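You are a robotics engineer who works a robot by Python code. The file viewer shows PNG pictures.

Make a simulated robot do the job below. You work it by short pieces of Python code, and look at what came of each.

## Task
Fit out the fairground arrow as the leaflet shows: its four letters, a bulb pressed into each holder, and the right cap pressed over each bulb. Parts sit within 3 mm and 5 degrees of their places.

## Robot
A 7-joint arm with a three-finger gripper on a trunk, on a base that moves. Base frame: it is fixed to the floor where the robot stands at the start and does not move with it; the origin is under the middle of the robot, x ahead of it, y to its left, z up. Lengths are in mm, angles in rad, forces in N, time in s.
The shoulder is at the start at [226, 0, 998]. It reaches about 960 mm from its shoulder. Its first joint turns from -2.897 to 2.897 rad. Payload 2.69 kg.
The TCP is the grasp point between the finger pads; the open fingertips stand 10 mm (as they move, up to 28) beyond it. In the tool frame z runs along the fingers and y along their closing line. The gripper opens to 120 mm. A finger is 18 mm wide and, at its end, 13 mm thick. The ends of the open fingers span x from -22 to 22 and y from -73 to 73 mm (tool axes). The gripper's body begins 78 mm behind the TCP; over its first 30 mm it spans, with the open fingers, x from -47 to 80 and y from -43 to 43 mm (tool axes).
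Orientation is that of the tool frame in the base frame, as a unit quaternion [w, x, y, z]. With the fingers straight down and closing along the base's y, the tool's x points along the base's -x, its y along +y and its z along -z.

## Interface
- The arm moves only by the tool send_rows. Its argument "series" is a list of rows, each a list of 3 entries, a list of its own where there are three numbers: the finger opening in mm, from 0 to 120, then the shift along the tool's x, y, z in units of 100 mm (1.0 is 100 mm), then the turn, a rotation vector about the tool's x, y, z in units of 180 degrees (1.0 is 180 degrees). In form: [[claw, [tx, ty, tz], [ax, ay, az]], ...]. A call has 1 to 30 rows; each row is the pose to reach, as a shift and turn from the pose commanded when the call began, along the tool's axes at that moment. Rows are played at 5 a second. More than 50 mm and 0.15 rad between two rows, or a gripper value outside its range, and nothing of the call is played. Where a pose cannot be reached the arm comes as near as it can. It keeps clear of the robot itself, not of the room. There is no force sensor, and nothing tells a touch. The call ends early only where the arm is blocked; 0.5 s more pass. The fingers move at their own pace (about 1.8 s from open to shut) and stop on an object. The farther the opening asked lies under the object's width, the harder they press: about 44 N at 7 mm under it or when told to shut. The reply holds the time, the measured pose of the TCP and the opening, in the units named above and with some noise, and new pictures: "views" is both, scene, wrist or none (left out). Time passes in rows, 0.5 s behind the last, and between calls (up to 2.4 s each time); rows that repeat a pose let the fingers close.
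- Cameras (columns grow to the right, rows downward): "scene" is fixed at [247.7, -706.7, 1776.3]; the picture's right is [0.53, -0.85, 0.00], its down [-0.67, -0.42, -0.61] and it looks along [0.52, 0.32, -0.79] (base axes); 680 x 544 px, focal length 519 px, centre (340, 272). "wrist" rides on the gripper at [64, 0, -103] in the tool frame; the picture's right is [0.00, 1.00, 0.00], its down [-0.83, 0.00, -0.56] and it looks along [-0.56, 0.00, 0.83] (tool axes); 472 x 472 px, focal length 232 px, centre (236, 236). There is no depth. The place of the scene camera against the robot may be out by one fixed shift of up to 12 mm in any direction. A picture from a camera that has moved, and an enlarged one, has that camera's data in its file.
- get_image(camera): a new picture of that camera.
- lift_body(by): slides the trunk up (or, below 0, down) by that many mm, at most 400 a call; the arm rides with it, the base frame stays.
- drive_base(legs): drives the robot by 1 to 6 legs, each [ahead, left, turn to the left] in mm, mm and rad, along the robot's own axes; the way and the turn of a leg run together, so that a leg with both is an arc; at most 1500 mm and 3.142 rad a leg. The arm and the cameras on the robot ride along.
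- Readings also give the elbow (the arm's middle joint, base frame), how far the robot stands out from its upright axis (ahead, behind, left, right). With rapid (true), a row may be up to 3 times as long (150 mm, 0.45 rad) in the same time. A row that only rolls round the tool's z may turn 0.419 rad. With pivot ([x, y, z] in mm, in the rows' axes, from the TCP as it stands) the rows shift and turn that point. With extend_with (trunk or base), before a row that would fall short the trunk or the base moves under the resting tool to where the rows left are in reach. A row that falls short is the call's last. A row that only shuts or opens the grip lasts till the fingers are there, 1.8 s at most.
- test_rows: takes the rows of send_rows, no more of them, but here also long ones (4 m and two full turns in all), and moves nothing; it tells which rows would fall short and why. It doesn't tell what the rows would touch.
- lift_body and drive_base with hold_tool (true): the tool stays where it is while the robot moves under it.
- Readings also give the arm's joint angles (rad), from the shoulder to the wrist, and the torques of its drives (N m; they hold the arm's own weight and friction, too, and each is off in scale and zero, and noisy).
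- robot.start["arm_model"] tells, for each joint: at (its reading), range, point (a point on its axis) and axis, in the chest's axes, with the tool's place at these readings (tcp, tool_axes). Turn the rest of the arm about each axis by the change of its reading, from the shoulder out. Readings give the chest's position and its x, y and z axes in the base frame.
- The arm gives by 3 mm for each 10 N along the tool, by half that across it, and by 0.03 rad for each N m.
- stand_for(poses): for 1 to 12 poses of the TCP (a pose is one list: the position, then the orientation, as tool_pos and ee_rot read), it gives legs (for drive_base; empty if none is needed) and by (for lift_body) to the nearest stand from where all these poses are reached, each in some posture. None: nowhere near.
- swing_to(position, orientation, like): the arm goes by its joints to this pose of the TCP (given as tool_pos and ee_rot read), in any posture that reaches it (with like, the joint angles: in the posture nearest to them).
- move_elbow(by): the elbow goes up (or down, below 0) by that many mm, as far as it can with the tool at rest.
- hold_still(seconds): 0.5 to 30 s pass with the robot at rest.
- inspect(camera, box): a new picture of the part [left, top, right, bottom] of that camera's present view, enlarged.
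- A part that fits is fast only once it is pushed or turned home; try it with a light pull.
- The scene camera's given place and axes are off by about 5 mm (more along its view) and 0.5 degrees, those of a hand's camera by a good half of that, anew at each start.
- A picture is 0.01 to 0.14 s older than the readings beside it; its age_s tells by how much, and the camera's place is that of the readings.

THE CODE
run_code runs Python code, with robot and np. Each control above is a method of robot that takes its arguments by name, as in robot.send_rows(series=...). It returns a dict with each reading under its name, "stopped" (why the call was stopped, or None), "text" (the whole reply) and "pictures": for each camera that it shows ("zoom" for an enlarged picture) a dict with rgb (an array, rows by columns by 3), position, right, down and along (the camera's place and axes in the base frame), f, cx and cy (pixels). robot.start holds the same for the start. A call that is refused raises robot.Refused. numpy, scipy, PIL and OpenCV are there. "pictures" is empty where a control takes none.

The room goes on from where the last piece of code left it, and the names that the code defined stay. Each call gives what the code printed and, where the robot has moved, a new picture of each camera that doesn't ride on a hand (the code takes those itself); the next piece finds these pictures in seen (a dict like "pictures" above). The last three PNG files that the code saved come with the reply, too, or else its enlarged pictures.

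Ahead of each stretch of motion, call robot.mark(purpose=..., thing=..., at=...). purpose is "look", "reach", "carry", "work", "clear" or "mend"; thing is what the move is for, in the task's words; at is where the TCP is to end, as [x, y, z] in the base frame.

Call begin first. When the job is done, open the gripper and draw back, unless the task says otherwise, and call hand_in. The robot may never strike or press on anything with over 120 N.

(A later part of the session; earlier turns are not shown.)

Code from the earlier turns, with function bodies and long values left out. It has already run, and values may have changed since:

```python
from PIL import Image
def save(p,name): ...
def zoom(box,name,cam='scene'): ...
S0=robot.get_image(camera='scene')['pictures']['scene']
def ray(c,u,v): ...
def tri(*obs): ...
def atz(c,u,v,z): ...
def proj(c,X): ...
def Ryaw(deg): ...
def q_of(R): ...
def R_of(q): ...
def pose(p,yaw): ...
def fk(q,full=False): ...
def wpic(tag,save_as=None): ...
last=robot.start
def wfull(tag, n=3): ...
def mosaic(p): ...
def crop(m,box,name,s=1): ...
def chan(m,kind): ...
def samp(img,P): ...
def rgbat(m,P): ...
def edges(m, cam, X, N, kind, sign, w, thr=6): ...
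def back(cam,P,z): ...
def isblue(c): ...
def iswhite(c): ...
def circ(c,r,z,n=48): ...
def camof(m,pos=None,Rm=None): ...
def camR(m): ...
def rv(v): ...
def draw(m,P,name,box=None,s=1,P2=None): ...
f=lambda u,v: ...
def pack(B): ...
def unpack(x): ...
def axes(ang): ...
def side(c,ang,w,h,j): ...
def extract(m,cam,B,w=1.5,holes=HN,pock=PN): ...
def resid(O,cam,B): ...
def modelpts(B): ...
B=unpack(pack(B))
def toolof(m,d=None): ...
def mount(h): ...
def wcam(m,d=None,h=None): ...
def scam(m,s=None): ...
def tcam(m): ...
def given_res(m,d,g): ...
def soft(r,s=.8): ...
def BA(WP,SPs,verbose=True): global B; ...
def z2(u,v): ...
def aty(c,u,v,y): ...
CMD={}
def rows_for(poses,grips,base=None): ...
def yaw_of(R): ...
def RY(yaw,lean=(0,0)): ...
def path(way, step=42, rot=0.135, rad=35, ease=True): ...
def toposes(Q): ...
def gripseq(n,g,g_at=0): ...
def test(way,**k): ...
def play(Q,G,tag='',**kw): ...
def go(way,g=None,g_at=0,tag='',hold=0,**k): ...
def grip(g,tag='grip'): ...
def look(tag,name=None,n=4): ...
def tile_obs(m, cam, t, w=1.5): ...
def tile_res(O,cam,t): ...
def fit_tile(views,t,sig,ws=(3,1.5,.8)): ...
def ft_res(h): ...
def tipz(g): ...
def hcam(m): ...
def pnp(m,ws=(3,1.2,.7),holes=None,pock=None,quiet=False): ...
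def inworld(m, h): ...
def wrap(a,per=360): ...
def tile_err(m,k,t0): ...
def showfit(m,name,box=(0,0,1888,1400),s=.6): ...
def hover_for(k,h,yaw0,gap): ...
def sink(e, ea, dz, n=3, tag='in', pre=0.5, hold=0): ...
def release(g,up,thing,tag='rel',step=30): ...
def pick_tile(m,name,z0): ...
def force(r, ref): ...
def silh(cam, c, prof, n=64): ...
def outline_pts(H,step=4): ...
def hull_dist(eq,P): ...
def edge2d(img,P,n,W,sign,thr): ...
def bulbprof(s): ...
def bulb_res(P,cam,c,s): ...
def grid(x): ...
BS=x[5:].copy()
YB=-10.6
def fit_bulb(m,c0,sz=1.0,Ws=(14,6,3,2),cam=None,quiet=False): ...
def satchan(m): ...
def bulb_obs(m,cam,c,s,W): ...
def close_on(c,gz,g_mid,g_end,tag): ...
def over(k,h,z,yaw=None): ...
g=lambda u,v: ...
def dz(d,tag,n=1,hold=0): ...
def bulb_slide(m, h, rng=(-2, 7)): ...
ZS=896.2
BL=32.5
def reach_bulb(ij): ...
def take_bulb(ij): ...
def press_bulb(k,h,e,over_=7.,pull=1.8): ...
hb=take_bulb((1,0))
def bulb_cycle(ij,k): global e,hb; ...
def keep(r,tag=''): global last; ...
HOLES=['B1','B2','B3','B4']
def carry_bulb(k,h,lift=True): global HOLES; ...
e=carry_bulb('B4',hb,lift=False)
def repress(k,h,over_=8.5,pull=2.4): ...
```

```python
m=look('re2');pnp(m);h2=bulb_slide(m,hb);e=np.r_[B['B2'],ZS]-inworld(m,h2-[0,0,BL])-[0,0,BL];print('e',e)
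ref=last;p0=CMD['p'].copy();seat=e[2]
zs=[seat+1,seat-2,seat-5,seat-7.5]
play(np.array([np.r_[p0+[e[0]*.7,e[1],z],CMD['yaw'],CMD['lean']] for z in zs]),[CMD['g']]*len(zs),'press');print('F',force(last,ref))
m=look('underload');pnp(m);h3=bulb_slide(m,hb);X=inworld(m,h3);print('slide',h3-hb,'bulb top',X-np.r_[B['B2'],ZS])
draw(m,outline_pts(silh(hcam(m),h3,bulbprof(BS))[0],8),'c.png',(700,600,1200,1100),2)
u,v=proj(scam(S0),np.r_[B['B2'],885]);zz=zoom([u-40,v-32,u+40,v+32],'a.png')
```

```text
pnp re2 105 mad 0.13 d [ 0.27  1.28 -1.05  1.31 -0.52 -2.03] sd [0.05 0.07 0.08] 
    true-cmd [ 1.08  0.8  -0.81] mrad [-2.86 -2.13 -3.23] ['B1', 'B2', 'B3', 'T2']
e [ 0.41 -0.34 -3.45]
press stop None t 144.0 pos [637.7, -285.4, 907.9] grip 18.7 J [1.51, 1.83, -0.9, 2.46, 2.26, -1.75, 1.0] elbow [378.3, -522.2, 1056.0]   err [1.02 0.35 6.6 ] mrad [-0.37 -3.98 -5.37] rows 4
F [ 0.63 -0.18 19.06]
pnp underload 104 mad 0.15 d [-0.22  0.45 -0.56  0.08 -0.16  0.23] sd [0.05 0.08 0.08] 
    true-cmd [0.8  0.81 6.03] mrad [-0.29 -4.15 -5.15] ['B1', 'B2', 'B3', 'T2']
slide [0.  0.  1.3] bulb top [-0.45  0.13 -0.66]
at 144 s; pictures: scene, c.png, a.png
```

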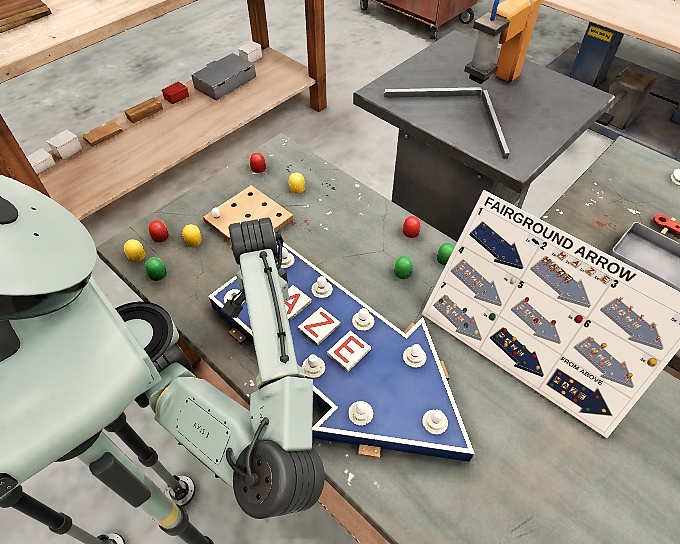

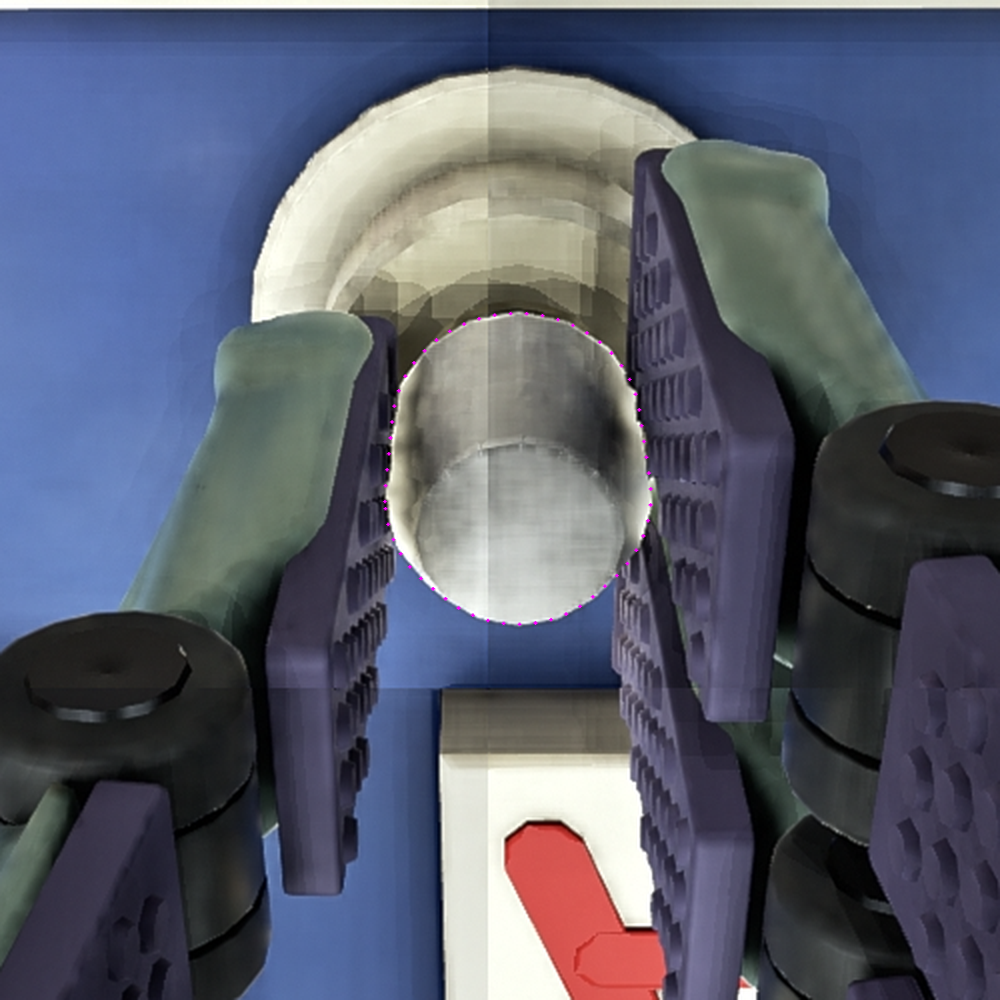

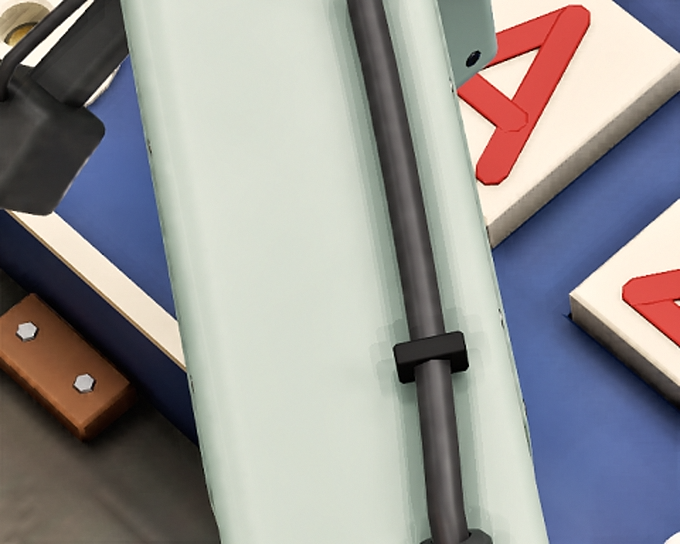

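```python
dz(6.84+2.2,'pull',2);print('F',force(last,ref))
m=look('pull3');pnp(m);h3=bulb_slide(m,hb);X=inworld(m,h3);print('slide',h3-hb,'bulb top',X-np.r_[B['B2'],ZS])
draw(m,outline_pts(silh(hcam(m),h3,bulbprof(BS))[0],8),'c.png',(700,600,1200,1100),2)
```

```text
pull stop None t 144.7 pos [637.1, -285.9, 908.0] grip 18.7 J [1.51, 1.83, -0.89, 2.46, 2.27, -1.76, 1.0] elbow [377.6, -519.7, 1057.8]   err [ 0.42 -0.15 -2.34] mrad [-2.36 -3.8  -3.19] rows 2
F [2.05 1.67 0.33]
pnp pull3 103 mad 0.12 d [ 0.13  0.59  1.45  0.42 -0.32 -0.27] sd [0.05 0.08 0.07] 
    true-cmd [ 0.55  0.44 -0.89] mrad [-1.94 -4.12 -3.46] ['B1', 'B2', 'B3', 'T2']
slide [0.  0.  1.3] bulb top [-0.7  -0.25  1.46]
at 145 s; pictures: scene, c.png
```

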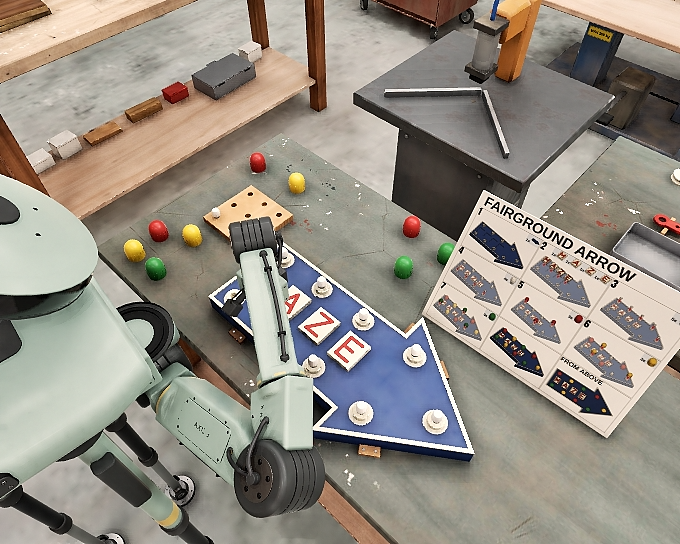

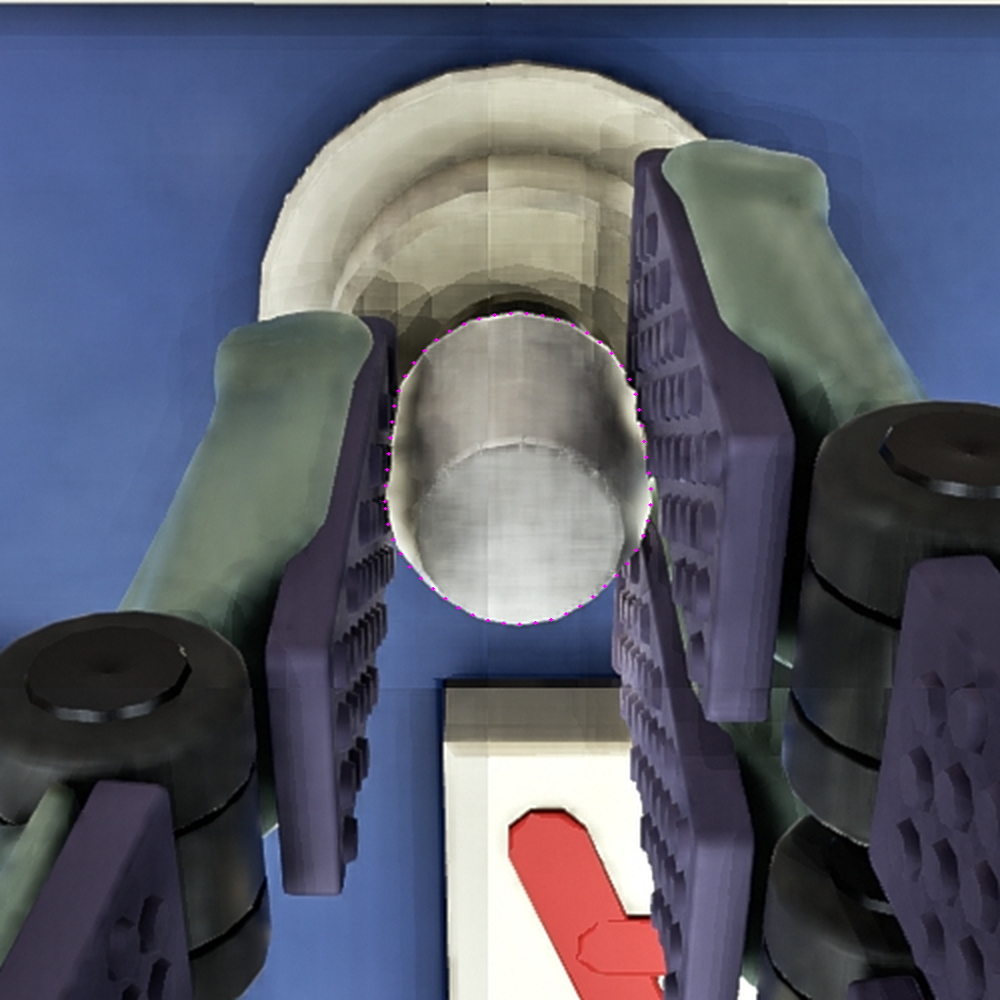

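```python
import os,glob
fs=sorted(glob.glob('*_zoom.png'),key=lambda s:int(s.split('_')[0]));print(len(fs),fs[-3:],[f for f in os.listdir('.') if 'zoom' not in f][-12:])
allf=sorted([f for f in os.listdir('.') if f[0].isdigit() and f.endswith('.png')],key=lambda s:int(s.split('_')[0]))
W=[i for i,f in enumerate(allf) if 'wrist' in f];print(len(W))
def load_mosaic(i):
    t=[np.array(Image.open(f).convert('RGB')) for f in allf[i+1:i+17]]
    return np.vstack([np.hstack(t[4*r:4*r+4]) for r in range(4)])
ims=[]
for i in W[-26:]:
    try: ims.append(load_mosaic(i)[690:930,870:1050])
    except Exception as ex: print(i,ex)
while len(ims)%9: ims.append(ims[0]*0)
Image.fromarray(np.vstack([np.hstack(ims[9*r:9*r+9]) for r in range(len(ims)//9)])).save('a.png')
```

```text
0 [] ['leaf.png', '.new', 'parts.png', 'a.png', '.mark', 'c.png', 'arrow.png', '.shown', 'd.png', 'printed.txt', 'pics', 'b.png']
0
Traceback (most recent call last):
  File "code56", line 13, in <module>
    Image.fromarray(np.vstack([np.hstack(ims[9*r:9*r+9]) for r in range(len(ims)//9)])).save('a.png')
                    ~~~~~~~~~^^^^^^^^^^^^^^^^^^^^^^^^^^^^^^^^^^^^^^^^^^^^^^^^^^^^^^^^^
ValueError: need at least one array to concatenate
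at 145 s; pictures: none, as the robot has not moved
```

```python
allf=sorted(glob.glob('pics/*.png'),key=lambda s:int(os.path.basename(s).split('_')[0]));print(len(allf),allf[-22:])
W=[i for i,f in enumerate(allf) if 'wrist' in f and i+16<len(allf) and all('zoom' in g for g in allf[i+1:i+17])];print(len(W))
ims=[]
for i in W[-27:]:
    try: ims.append(load_mosaic(i)[690:930,870:1050])
    except Exception as ex: print(i,ex)
while len(ims)%9: ims.append(ims[0]*0)
Image.fromarray(np.vstack([np.hstack(ims[9*r:9*r+9]) for r in range(len(ims)//9)])).save('a.png')
```

```text
1124 ['pics/1199_zoom.png', 'pics/1200_zoom.png', 'pics/1201_zoom.png', 'pics/1202_scene.png', 'pics/1204_wrist.png', 'pics/1205_zoom.png', 'pics/1206_zoom.png', 'pics/1207_zoom.png', 'pics/1208_zoom.png', 'pics/1209_zoom.png', 'pics/1210_zoom.png', 'pics/1211_zoom.png', 'pics/1212_zoom.png', 'pics/1213_zoom.png', 'pics/1214_zoom.png', 'pics/1215_zoom.png', 'pics/1216_zoom.png', 'pics/1217_zoom.png', 'pics/1218_zoom.png', 'pics/1219_zoom.png', 'pics/1220_zoom.png', 'pics/1221_scene.png']
62
at 145 s; pictures: a.png
```

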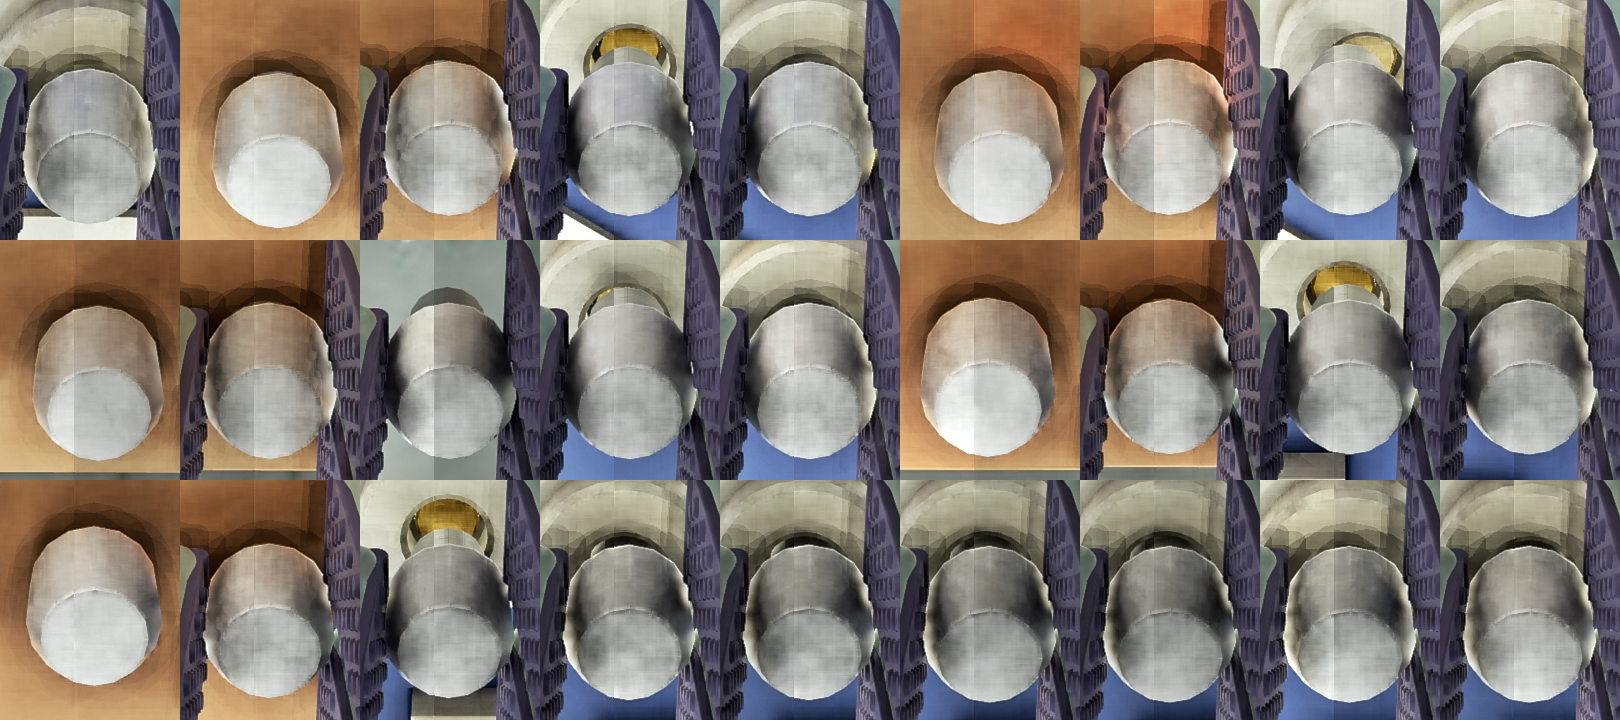

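```python
robot.mark(purpose='mend',thing='bulb',at=(CMD['p']+[0,0,9]).tolist())
dz(9.5,'out',2)
m=look('outB2');pnp(m);h3=bulb_slide(m,hb);X=inworld(m,h3);print('slide',h3-hb,'bulb top',X-np.r_[B['B2'],ZS])
hfit=fit_bulb(m,h3,sz=2,Ws=(4,2))
draw(m,proj(hcam(m),circ(h3,6.5,h3[2]-31,36)[0]),'b.png',(850,650,1070,920),4,P2=proj(wcam(m),circ(B['B2'],7,B['zb']+B['ht'],36)[0]))
```

```text
out stop None t 145.5 pos [637.9, -285.6, 918.1] grip 18.7 J [1.5, 1.84, -0.87, 2.44, 2.29, -1.77, 1.0] elbow [377.5, -519.7, 1061.1]   err [ 1.22  0.15 -1.74] mrad [-4.17 -1.62 -3.19] rows 2
pnp outB2 120 mad 0.13 d [-0.73  0.24  0.12  0.81 -0.2   0.04] sd [0.05 0.07 0.07] 
    true-cmd [ 0.48  0.39 -1.62] mrad [-3.35 -1.82 -3.15] ['B1', 'B2', 'B3', 'T2', 'T3']
slide [0.  0.  1.3] bulb top [-0.79 -0.31 10.23]
bulb [ -0.12   0.49 -10.37] 57 0.29
at 146 s; pictures: scene, b.png
```

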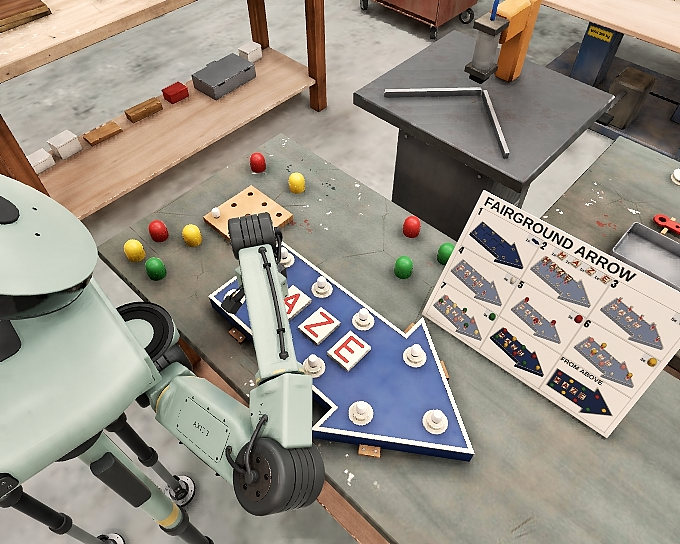

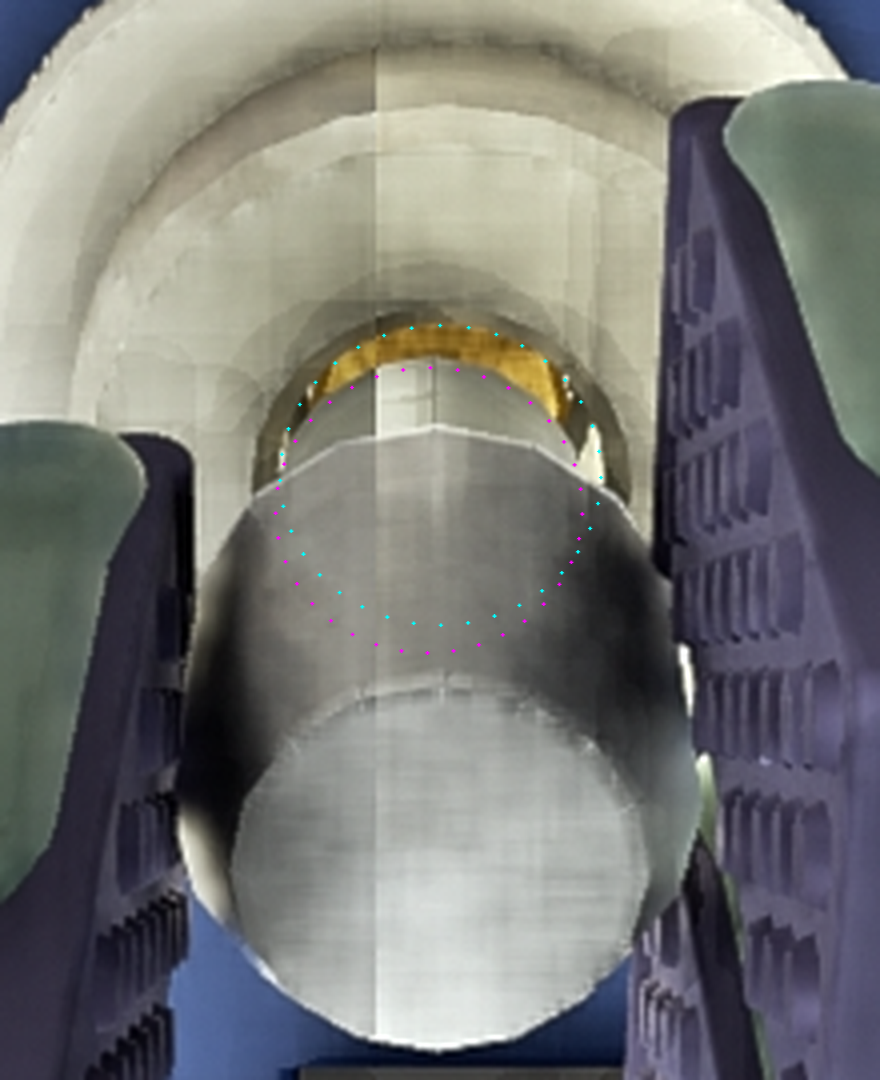

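```python
hb=hfit.copy();e=np.r_[B['B2'],ZS+.3]-inworld(m,hb-[0,0,BL])-[0,0,BL];print(e)
ref=last;p0=CMD['p'].copy();seat=e[2];over_=8
zs=[0,seat+4,seat,seat-over_*.6,seat-over_,seat-over_,seat-2,seat+1.8]
play(np.array([np.r_[p0+[e[0],e[1],z],CMD['yaw'],CMD['lean']] for z in zs]),[CMD['g']]*len(zs),'press');print('F',force(last,ref))
m=look('pull4');pnp(m);h3=bulb_slide(m,hb);X=inworld(m,h3);print('slide',h3-hb,'bulb top',X-np.r_[B['B2'],ZS])
draw(m,outline_pts(silh(hcam(m),h3,bulbprof(BS))[0],8),'c.png',(700,600,1200,1100),1.4)
```

```text
[  1.44   0.23 -11.34]
press stop None t 147.4 pos [637.3, -285.5, 906.9] grip 18.3 J [1.51, 1.84, -0.89, 2.46, 2.27, -1.75, 1.0] elbow [377.4, -517.8, 1058.5]   err [-0.82  0.02 -3.4 ] mrad [-4.17 -1.62 -5.37] rows 8
F [-2.25 -0.94 -4.31]
pnp pull4 111 mad 0.13 d [0.73 0.52 0.11 0.28 0.38 0.9 ] sd [0.04 0.07 0.07] 
    true-cmd [-0.09  0.54 -3.29] mrad [-3.89 -1.24 -4.48] ['B1', 'B2', 'B3', 'T2', 'T3']
slide [0.  0.  0.5] bulb top [-0.64  0.25  0.93]
at 147 s; pictures: scene, c.png
```

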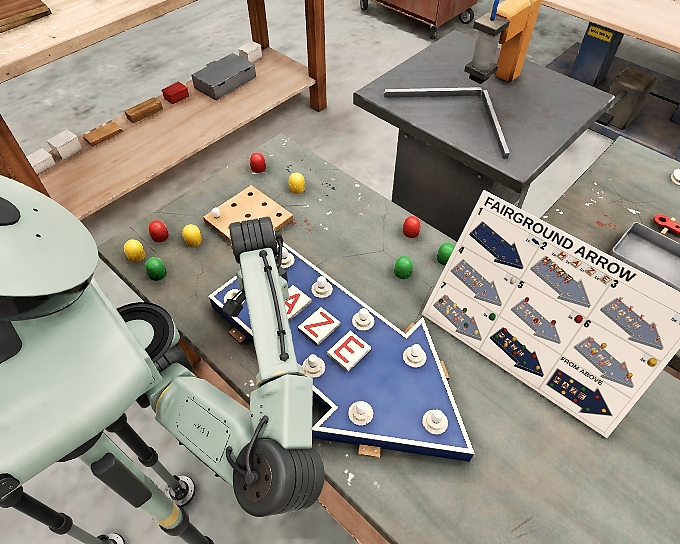

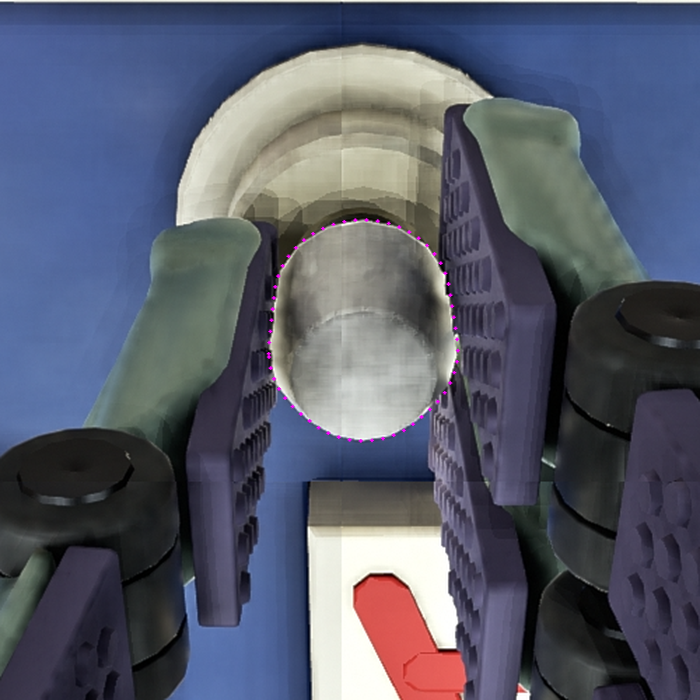

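```python
release(36,945-CMD['p'][2],'bulb')
m=look('afterB2','d.png');pnp(m)
for k in('B2','B3'):
    c=fit_bulb(m,np.r_[B[k],ZS+.3],sz=.3,cam=wcam(m),Ws=(5,2));print(k,c-np.r_[B[k],ZS])
hb=take_bulb((0,2));e=carry_bulb('B1',hb)
```

```text
rel stop None t 148.8 pos [637.4, -284.5, 944.1] grip 35.5 J [1.5, 1.88, -0.82, 2.38, 2.34, -1.8, 0.99] elbow [381.0, -517.1, 1070.1]   err [-0.72  1.02 -0.9 ] mrad [-4.35 -3.62 -5.37] rows 3
pnp afterB2 178 mad 0.13 d [ 0.45 -0.37 -0.95  1.3   1.26  1.75] sd [0.06 0.06 0.07] 
    true-cmd [-0.27  0.65 -1.85] mrad [-3.06 -2.35 -3.62] ['B1', 'B2', 'B3', 'T2', 'T3', 'T4']
bulb [ 638.27 -284.69  896.67] 59 0.28
B2 [-0.38  0.08  0.47]
bulb [ 616.22 -401.21  896.76] 107 0.2
B3 [-0.2   1.29  0.56]
atBulb stop None t 151.6 pos [846.7, 45.3, 870.6] grip 35.5 J [0.16, 1.93, -1.42, 1.8, 1.95, -1.63, 1.57] elbow [746.2, -298.9, 1071.9]   err [ 3.09 -0.24 -1.13] mrad [-4.17 -1.62 -5.37] rows 12
bulb [ -2.42  -0.23 -11.42] 150 0.34
gripBulb stop None t 152.9 pos [843.1, 45.7, 870.5] grip 18.6 J [0.16, 1.93, -1.42, 1.81, 1.96, -1.63, 1.58] elbow [744.9, -299.3, 1070.5]   err [ 1.92 -0.05 -2.31] mrad [-4.17 -1.62 -5.37] rows 2
bulb [  0.06   0.44 -10.99] 102 0.34
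overB1 stop None t 155.5 pos [661.5, -166.8, 918.1] grip 18.6 J [0.96, 1.83, -0.87, 2.44, 2.29, -1.78, 1.55] elbow [561.0, -496.6, 1055.3]   err [ 0.72  0.64 -2.29] mrad [-4.17 -1.62 -5.37] rows 11
pnp overB1 64 mad 0.14 d [-1.04  0.96 -0.19  0.3   0.91  0.69] sd [0.07 0.08 0.14] 
    true-cmd [-0.31  1.6  -2.48] mrad [-3.88 -0.71 -4.68] ['B1', 'B2', 'T1', 'T2']
slide [0.  0.  0.1] e [ 0.28 -1.43 -3.01]
at 156 s; pictures: scene, d.png, a.png, b.png
```

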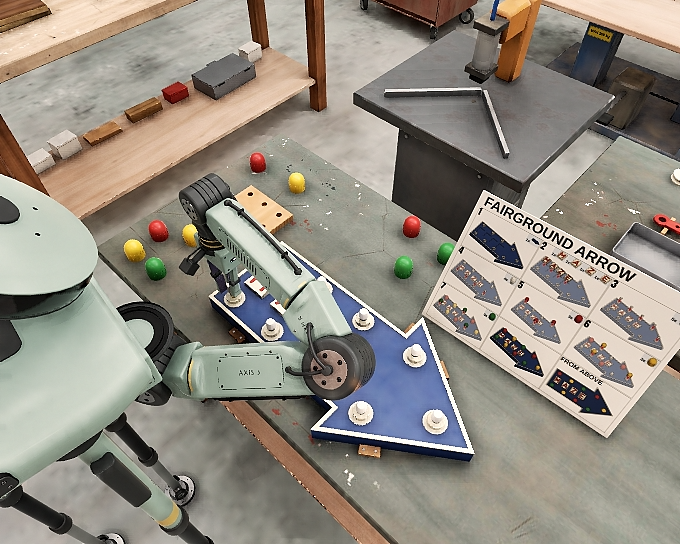

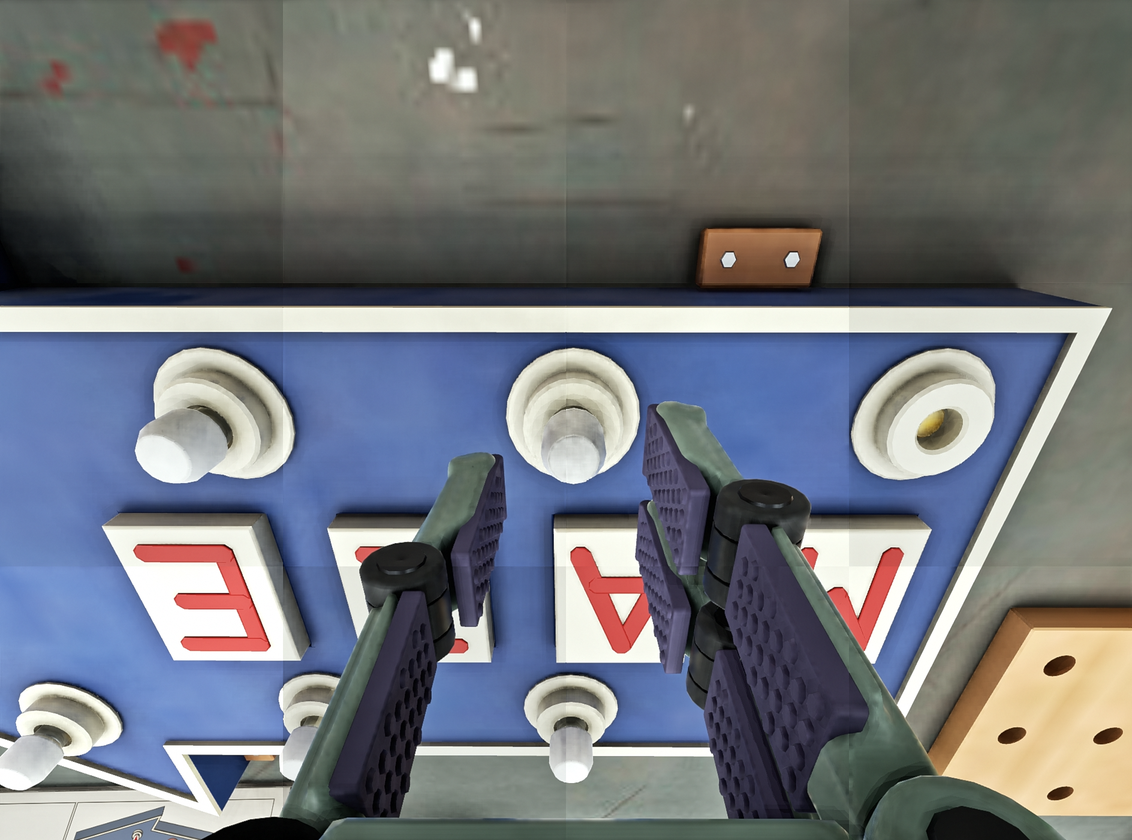

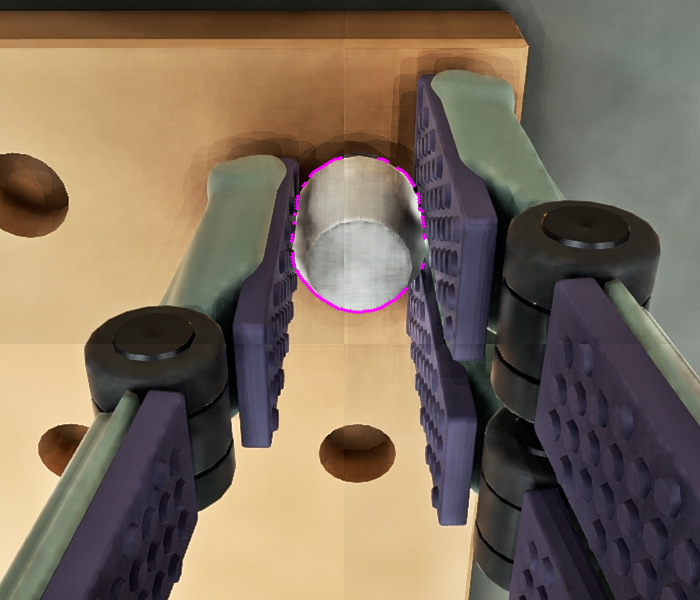

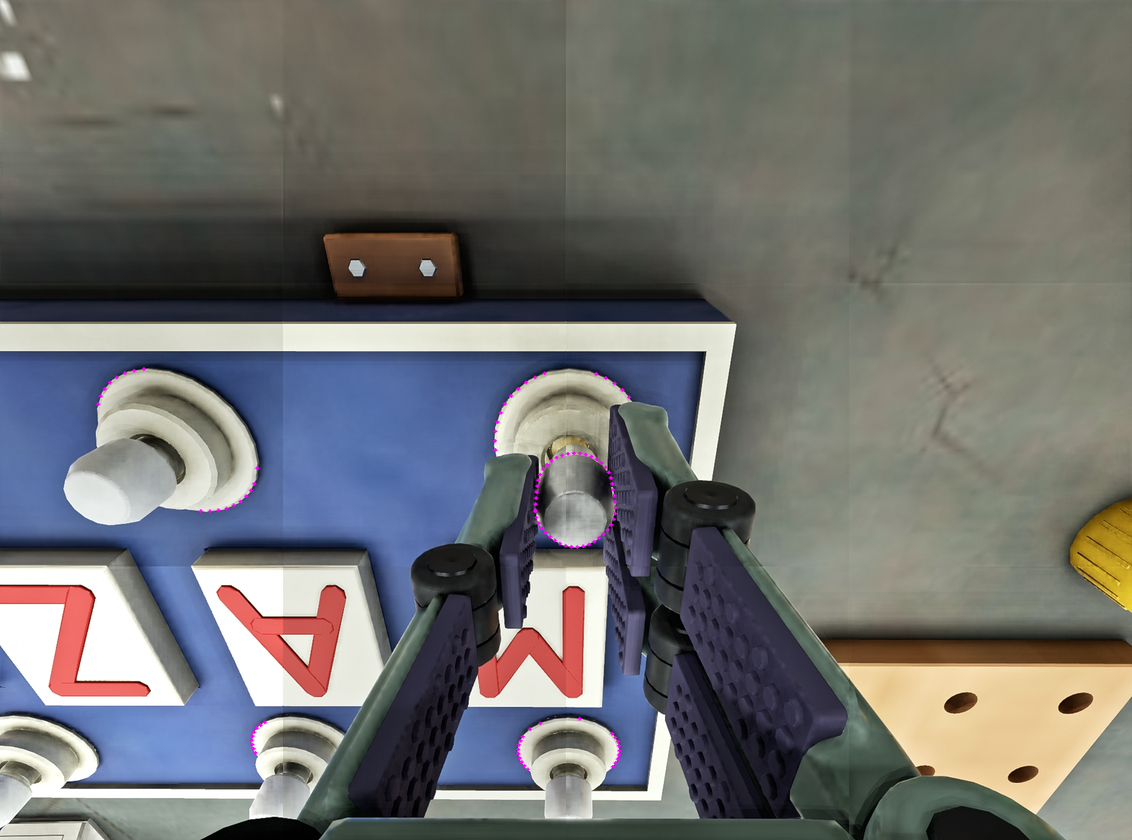

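```python
MB2=m
d=press_bulb('B1',hb,e,over_=7.5,pull=2.2)
mm=look('x');pnp(mm)
c=fit_bulb(mm,np.r_[B['B2'],ZS+.3],sz=.3,cam=wcam(mm),Ws=(5,2));print('B2',c-np.r_[B['B2'],ZS])
draw(mm,mm['BP'],'a.png',(0,550,500,950),2,P2=outline_pts(silh(wcam(mm),np.r_[B['B2'],ZS+.4],bulbprof(BS))[0],8))
c=fit_bulb(MB2,np.r_[B['B3'],ZS+.3],sz=.3,cam=wcam(MB2),Ws=(5,2));print('B3',c-np.r_[B['B3'],ZS])
draw(MB2,MB2['BP'],'b.png',(100,500,600,900),2,P2=outline_pts(silh(wcam(MB2),np.r_[B['B3'],ZS+.4],bulbprof(BS))[0],8))
```

```text
pressB1 stop None t 157.6 pos [661.1, -168.9, 909.3] grip 18.6 J [0.96, 1.82, -0.89, 2.45, 2.27, -1.78, 1.54] elbow [560.2, -500.0, 1048.5]   err [ 0.04 -0.04 -2.58] mrad [ 0.18  1.99 -5.37] rows 8
F [-3.33 -0.6  -1.7 ]
pnp pullB1 58 mad 0.16 d [ 0.08  1.12  0.36 -0.43  0.41  0.87] sd [0.07 0.08 0.15] 
    true-cmd [ 0.12  1.08 -2.22] mrad [-0.25  2.4  -4.51] ['B1', 'B2', 'T1', 'T2']
slide [0.  0.  0.1] bulb top [ 0.38 -0.35  2.57]
pnp x 59 mad 0.16 d [ 0.09  1.12  0.36 -0.41  0.46  0.83] sd [0.07 0.08 0.15] 
    true-cmd [ 0.13  1.09 -2.21] mrad [-0.22  2.45 -4.55] ['B1', 'B2', 'T1', 'T2']
bulb [ 638.35 -283.94  896.36] 142 0.25
B2 [-0.31  0.83  0.16]
bulb [ 616.22 -401.21  896.76] 107 0.2
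B3 [-0.2   1.29  0.56]
at 158 s; pictures: scene, c.png, a.png, b.png
```

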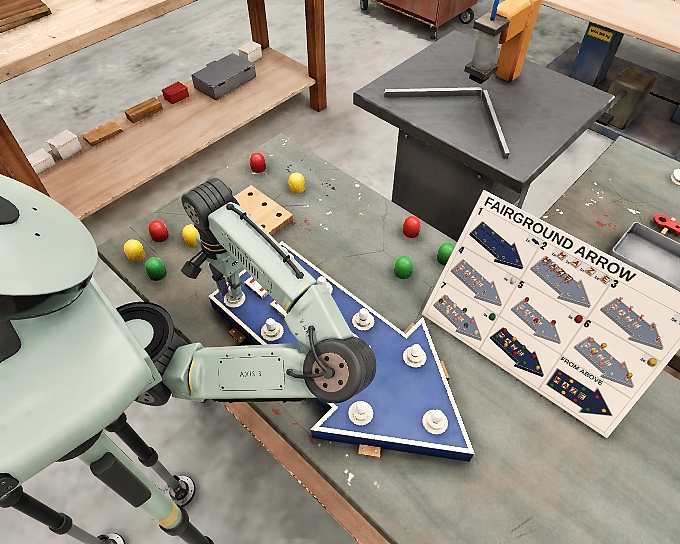

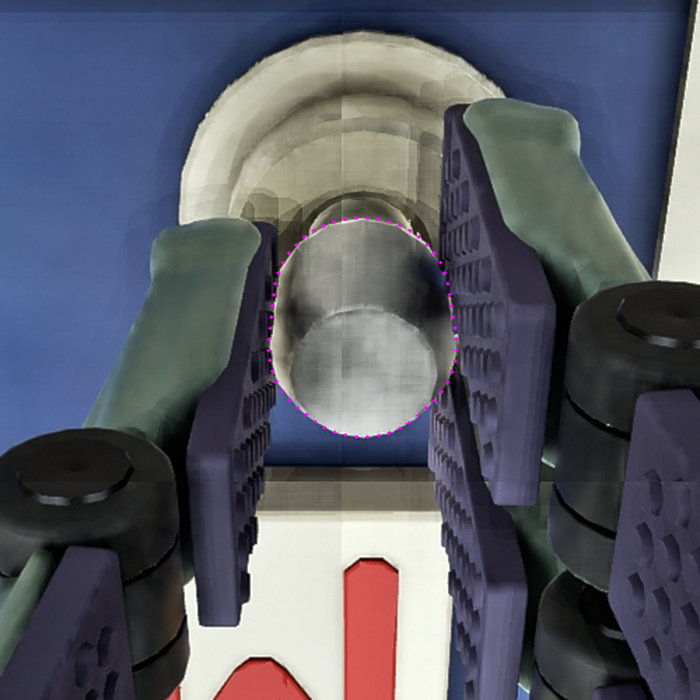

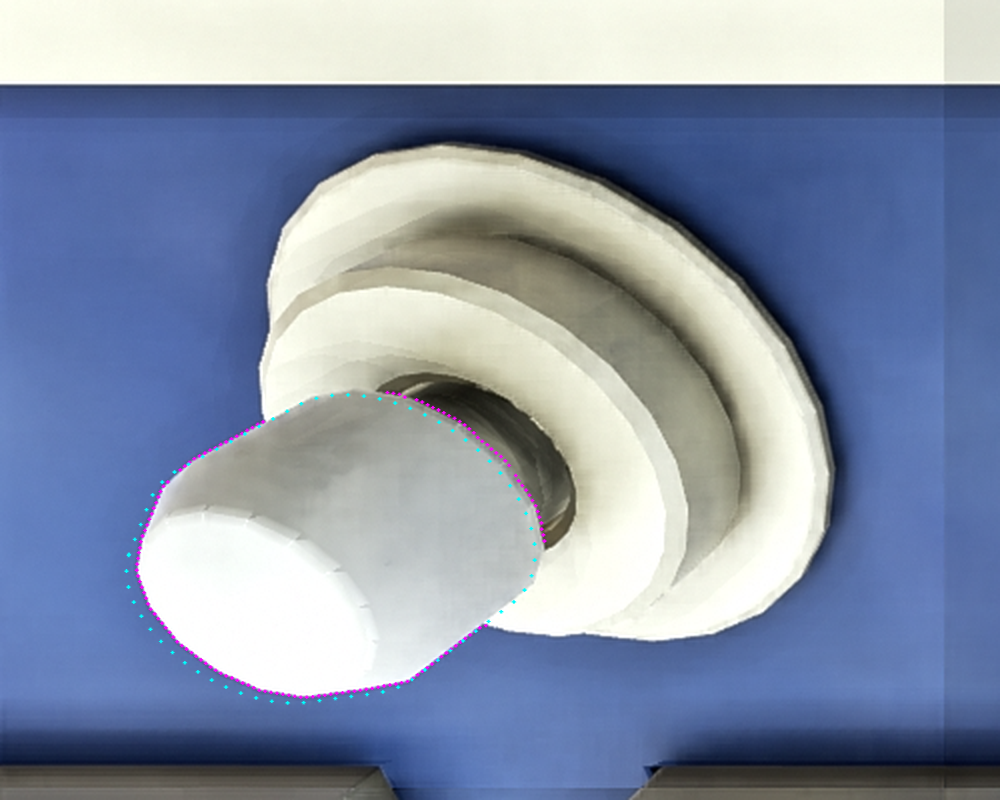

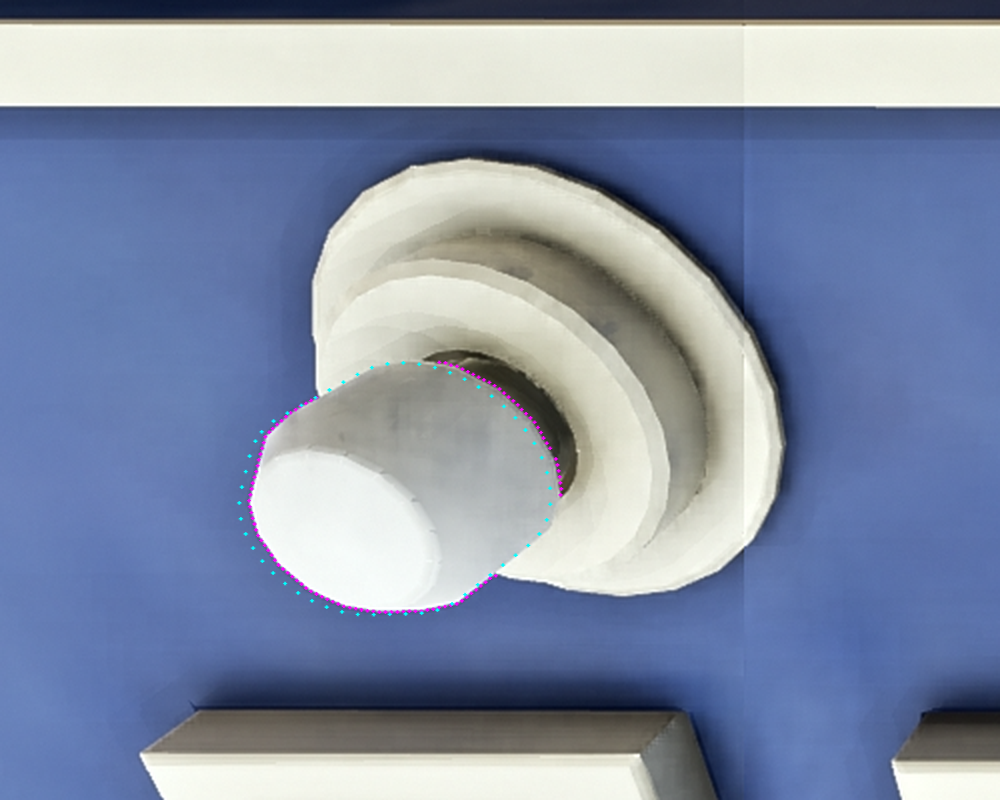

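```python
BIAS=np.array([-.3,.15,.35])
def repress(k,h,m,over_=9,pull=1.8):
    h2=bulb_slide(m,h);e=np.r_[B[k],ZS]+BIAS-inworld(m,h2-[0,0,BL])-[0,0,BL];print('e',e)
    ref=last;p0=CMD['p'].copy();seat=e[2]
    robot.mark(purpose='mend',thing='bulb',at=(p0+e).tolist())
    zs=[0,seat,seat-over_*.6,seat-over_,seat-over_,seat-2,seat+pull]
    play(np.array([np.r_[p0+[e[0],e[1],z],CMD['yaw'],CMD['lean']] for z in zs]),[CMD['g']]*len(zs),'press'+k);print('F',force(last,ref))
    m=look('pull'+k);pnp(m);h2=bulb_slide(m,h);X=inworld(m,h2);print('slide',h2-h,'bulb top',X-np.r_[B[k],ZS])
    draw(m,outline_pts(silh(hcam(m),h2,bulbprof(BS))[0],8),'c.png',(700,600,1200,1100),1.4)
    return m
mm=repress('B1',hb,mm)
```

```text
e [-0.61  0.5  -2.22]
pressB1 stop None t 159.3 pos [661.6, -167.6, 908.3] grip 18.6 J [0.96, 1.81, -0.89, 2.46, 2.26, -1.78, 1.54] elbow [562.2, -501.0, 1049.9]   err [ 1.15  0.76 -3.16] mrad [ 0.    0.   -5.37] rows 7
F [ 1.51  2.07 -0.48]
pnp pullB1 57 mad 0.14 d [-0.4  -0.32  0.1  -0.37  0.11  0.74] sd [0.07 0.07 0.15] 
    true-cmd [ 0.75  0.44 -3.06] mrad [-0.37  0.11 -4.63] ['B1', 'B2', 'T1', 'T2']
slide [0.  0.  0.6] bulb top [ 0.43 -0.49  1.81]
at 159 s; pictures: scene, c.png
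```

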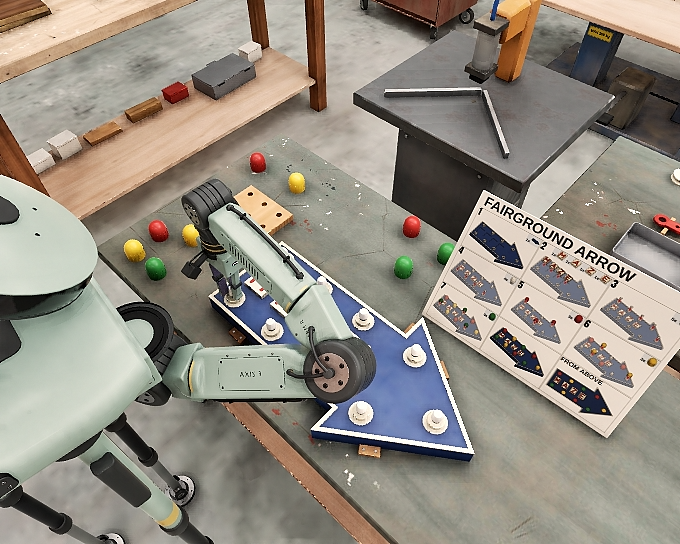

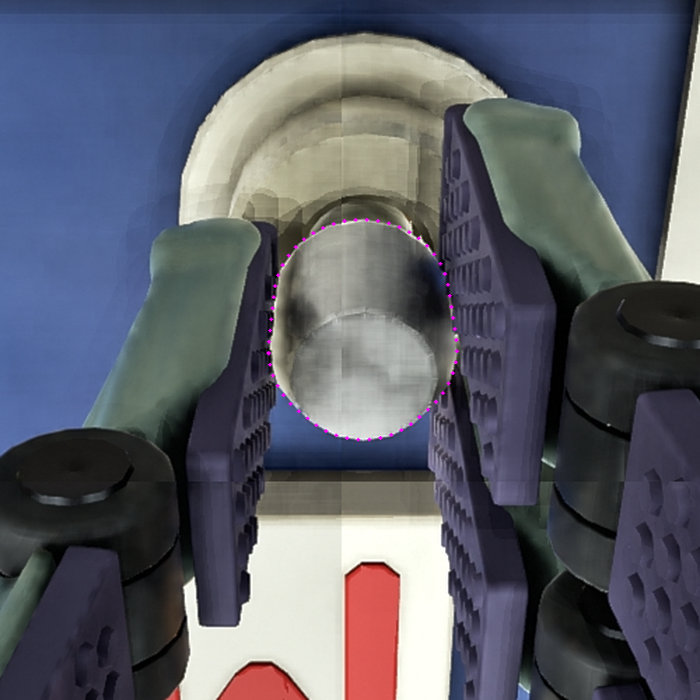

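```python
robot.mark(purpose='mend',thing='bulb',at=(CMD['p']+[0,0,8]).tolist())
p0=CMD['p'].copy()
play(np.array([np.r_[p0+d,CMD['yaw'],CMD['lean']] for d in([0,0,4],[-.3,.4,8.5])]),[CMD['g']]*2,'out')
m=look('outB1');pnp(m);h3=bulb_slide(m,hb);X=inworld(m,h3);print('slide',h3-hb,'bulb top',X-np.r_[B['B1'],ZS])
hfit=fit_bulb(m,h3,sz=2,Ws=(4,2))
draw(m,proj(hcam(m),circ(h3,6.5,h3[2]-31,36)[0]),'b.png',(850,650,1070,920),4,P2=proj(wcam(m),circ(B['B1'],7,B['zb']+B['ht'],36)[0]))
u,v=proj(scam(S0),np.r_[B['B1'],885]);zz=zoom([u-40,v-32,u+40,v+32],'a.png')
```

```text
out stop None t 159.9 pos [661.1, -167.9, 917.8] grip 18.6 J [0.96, 1.82, -0.87, 2.44, 2.28, -1.79, 1.54] elbow [557.2, -498.7, 1054.9]   err [ 0.95  0.06 -2.16] mrad [-4.35 -3.62 -5.37] rows 2
pnp outB1 65 mad 0.17 d [-0.13 -0.08  0.02  0.22  1.32  0.22] sd [0.07 0.08 0.15] 
    true-cmd [ 0.82 -0.02 -2.14] mrad [-4.13 -2.29 -5.15] ['B1', 'B2', 'T1', 'T2']
slide [0.  0.  0.7] bulb top [ 0.22 -0.59 11.32]
bulb [-1.19  0.48 -8.11] 66 0.38
at 160 s; pictures: scene, b.png, a.png
```

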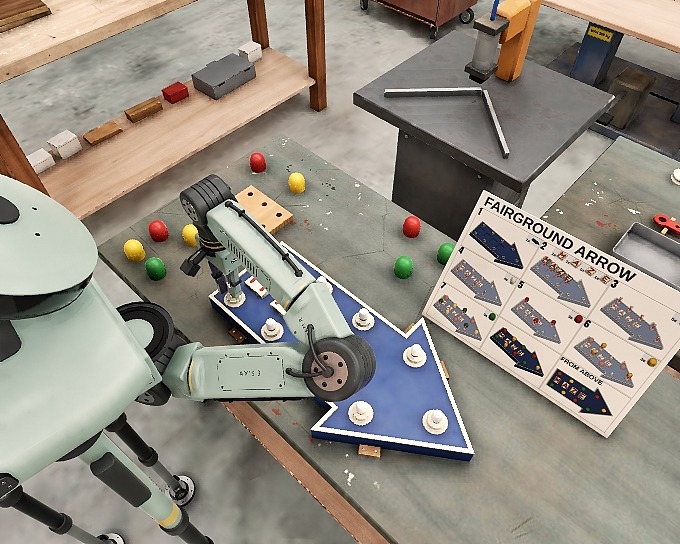

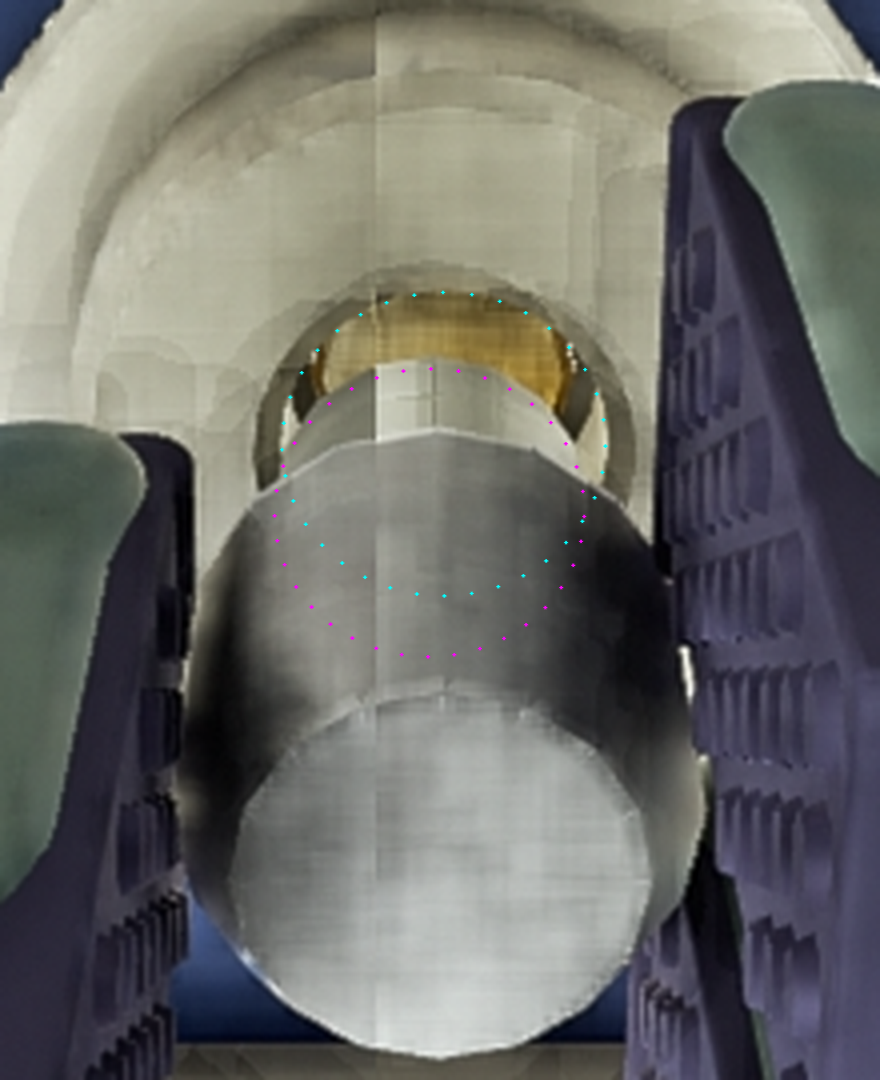

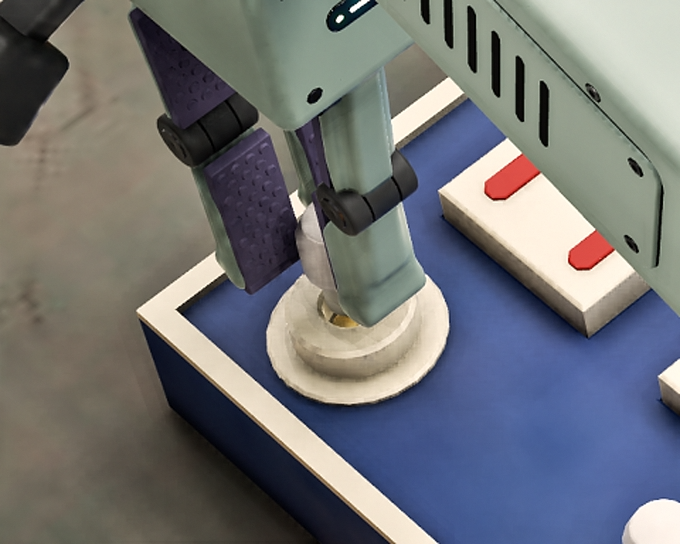

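```python
hb=h3.copy()
p0=CMD['p'].copy()
play(np.array([np.r_[p0+[-.5,1.0,-2.],CMD['yaw'],CMD['lean']]]),[CMD['g']],'shift')
m=look('outB1b');pnp(m);e=np.r_[B['B1'],ZS]+BIAS-inworld(m,hb-[0,0,BL])-[0,0,BL];print('e',e)
if np.linalg.norm(e[:2])<.45:
    ref=last;p0=CMD['p'].copy();seat=e[2];over_=8
    zs=[seat+4,seat,seat-over_*.6,seat-over_,seat-over_,seat-2,seat+1.5]
    play(np.array([np.r_[p0+[e[0],e[1],z],CMD['yaw'],CMD['lean']] for z in zs]),[CMD['g']]*len(zs),'press');print('F',force(last,ref))
    m=look('pull4');pnp(m);h3=bulb_slide(m,hb);X=inworld(m,h3);print('slide',h3-hb,'bulb top',X-np.r_[B['B1'],ZS])
    draw(m,outline_pts(silh(hcam(m),h3,bulbprof(BS))[0],8),'c.png',(700,600,1200,1100),1.4)
```

```text
shift stop None t 160.6 pos [660.1, -167.1, 916.9] grip 18.6 J [0.96, 1.82, -0.87, 2.44, 2.28, -1.78, 1.55] elbow [557.2, -498.7, 1054.9]   err [ 0.45 -0.14 -1.06] mrad [-4.17 -1.62 -5.37] rows 1
pnp outB1b 65 mad 0.15 d [ 0.26  0.17 -0.75  0.68 -0.03  0.43] sd [0.07 0.07 0.15] 
    true-cmd [ 0.7   0.03 -1.8 ] mrad [-3.49 -1.66 -4.95] ['B1', 'B2', 'T1', 'T2']
e [ 0.05 -0.21 -9.31]
press stop None t 162.2 pos [661.1, -167.1, 906.4] grip 18.6 J [0.96, 1.81, -0.89, 2.46, 2.26, -1.78, 1.55] elbow [560.7, -502.8, 1047.1]   err [ 1.4   0.07 -3.75] mrad [-4.17 -1.62 -5.37] rows 7
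F [-2.29 -2.31 -4.96]
pnp pull4 56 mad 0.16 d [-0.68 -0.14  0.36  0.48  0.83  0.2 ] sd [0.07 0.08 0.14] 
    true-cmd [ 0.72 -0.07 -3.38] mrad [-3.69 -0.79 -5.17] ['B1', 'B2', 'T1', 'T2']
slide [0. 0. 0.] bulb top [-0.35  0.15  0.27]
at 162 s; pictures: scene, c.png
```

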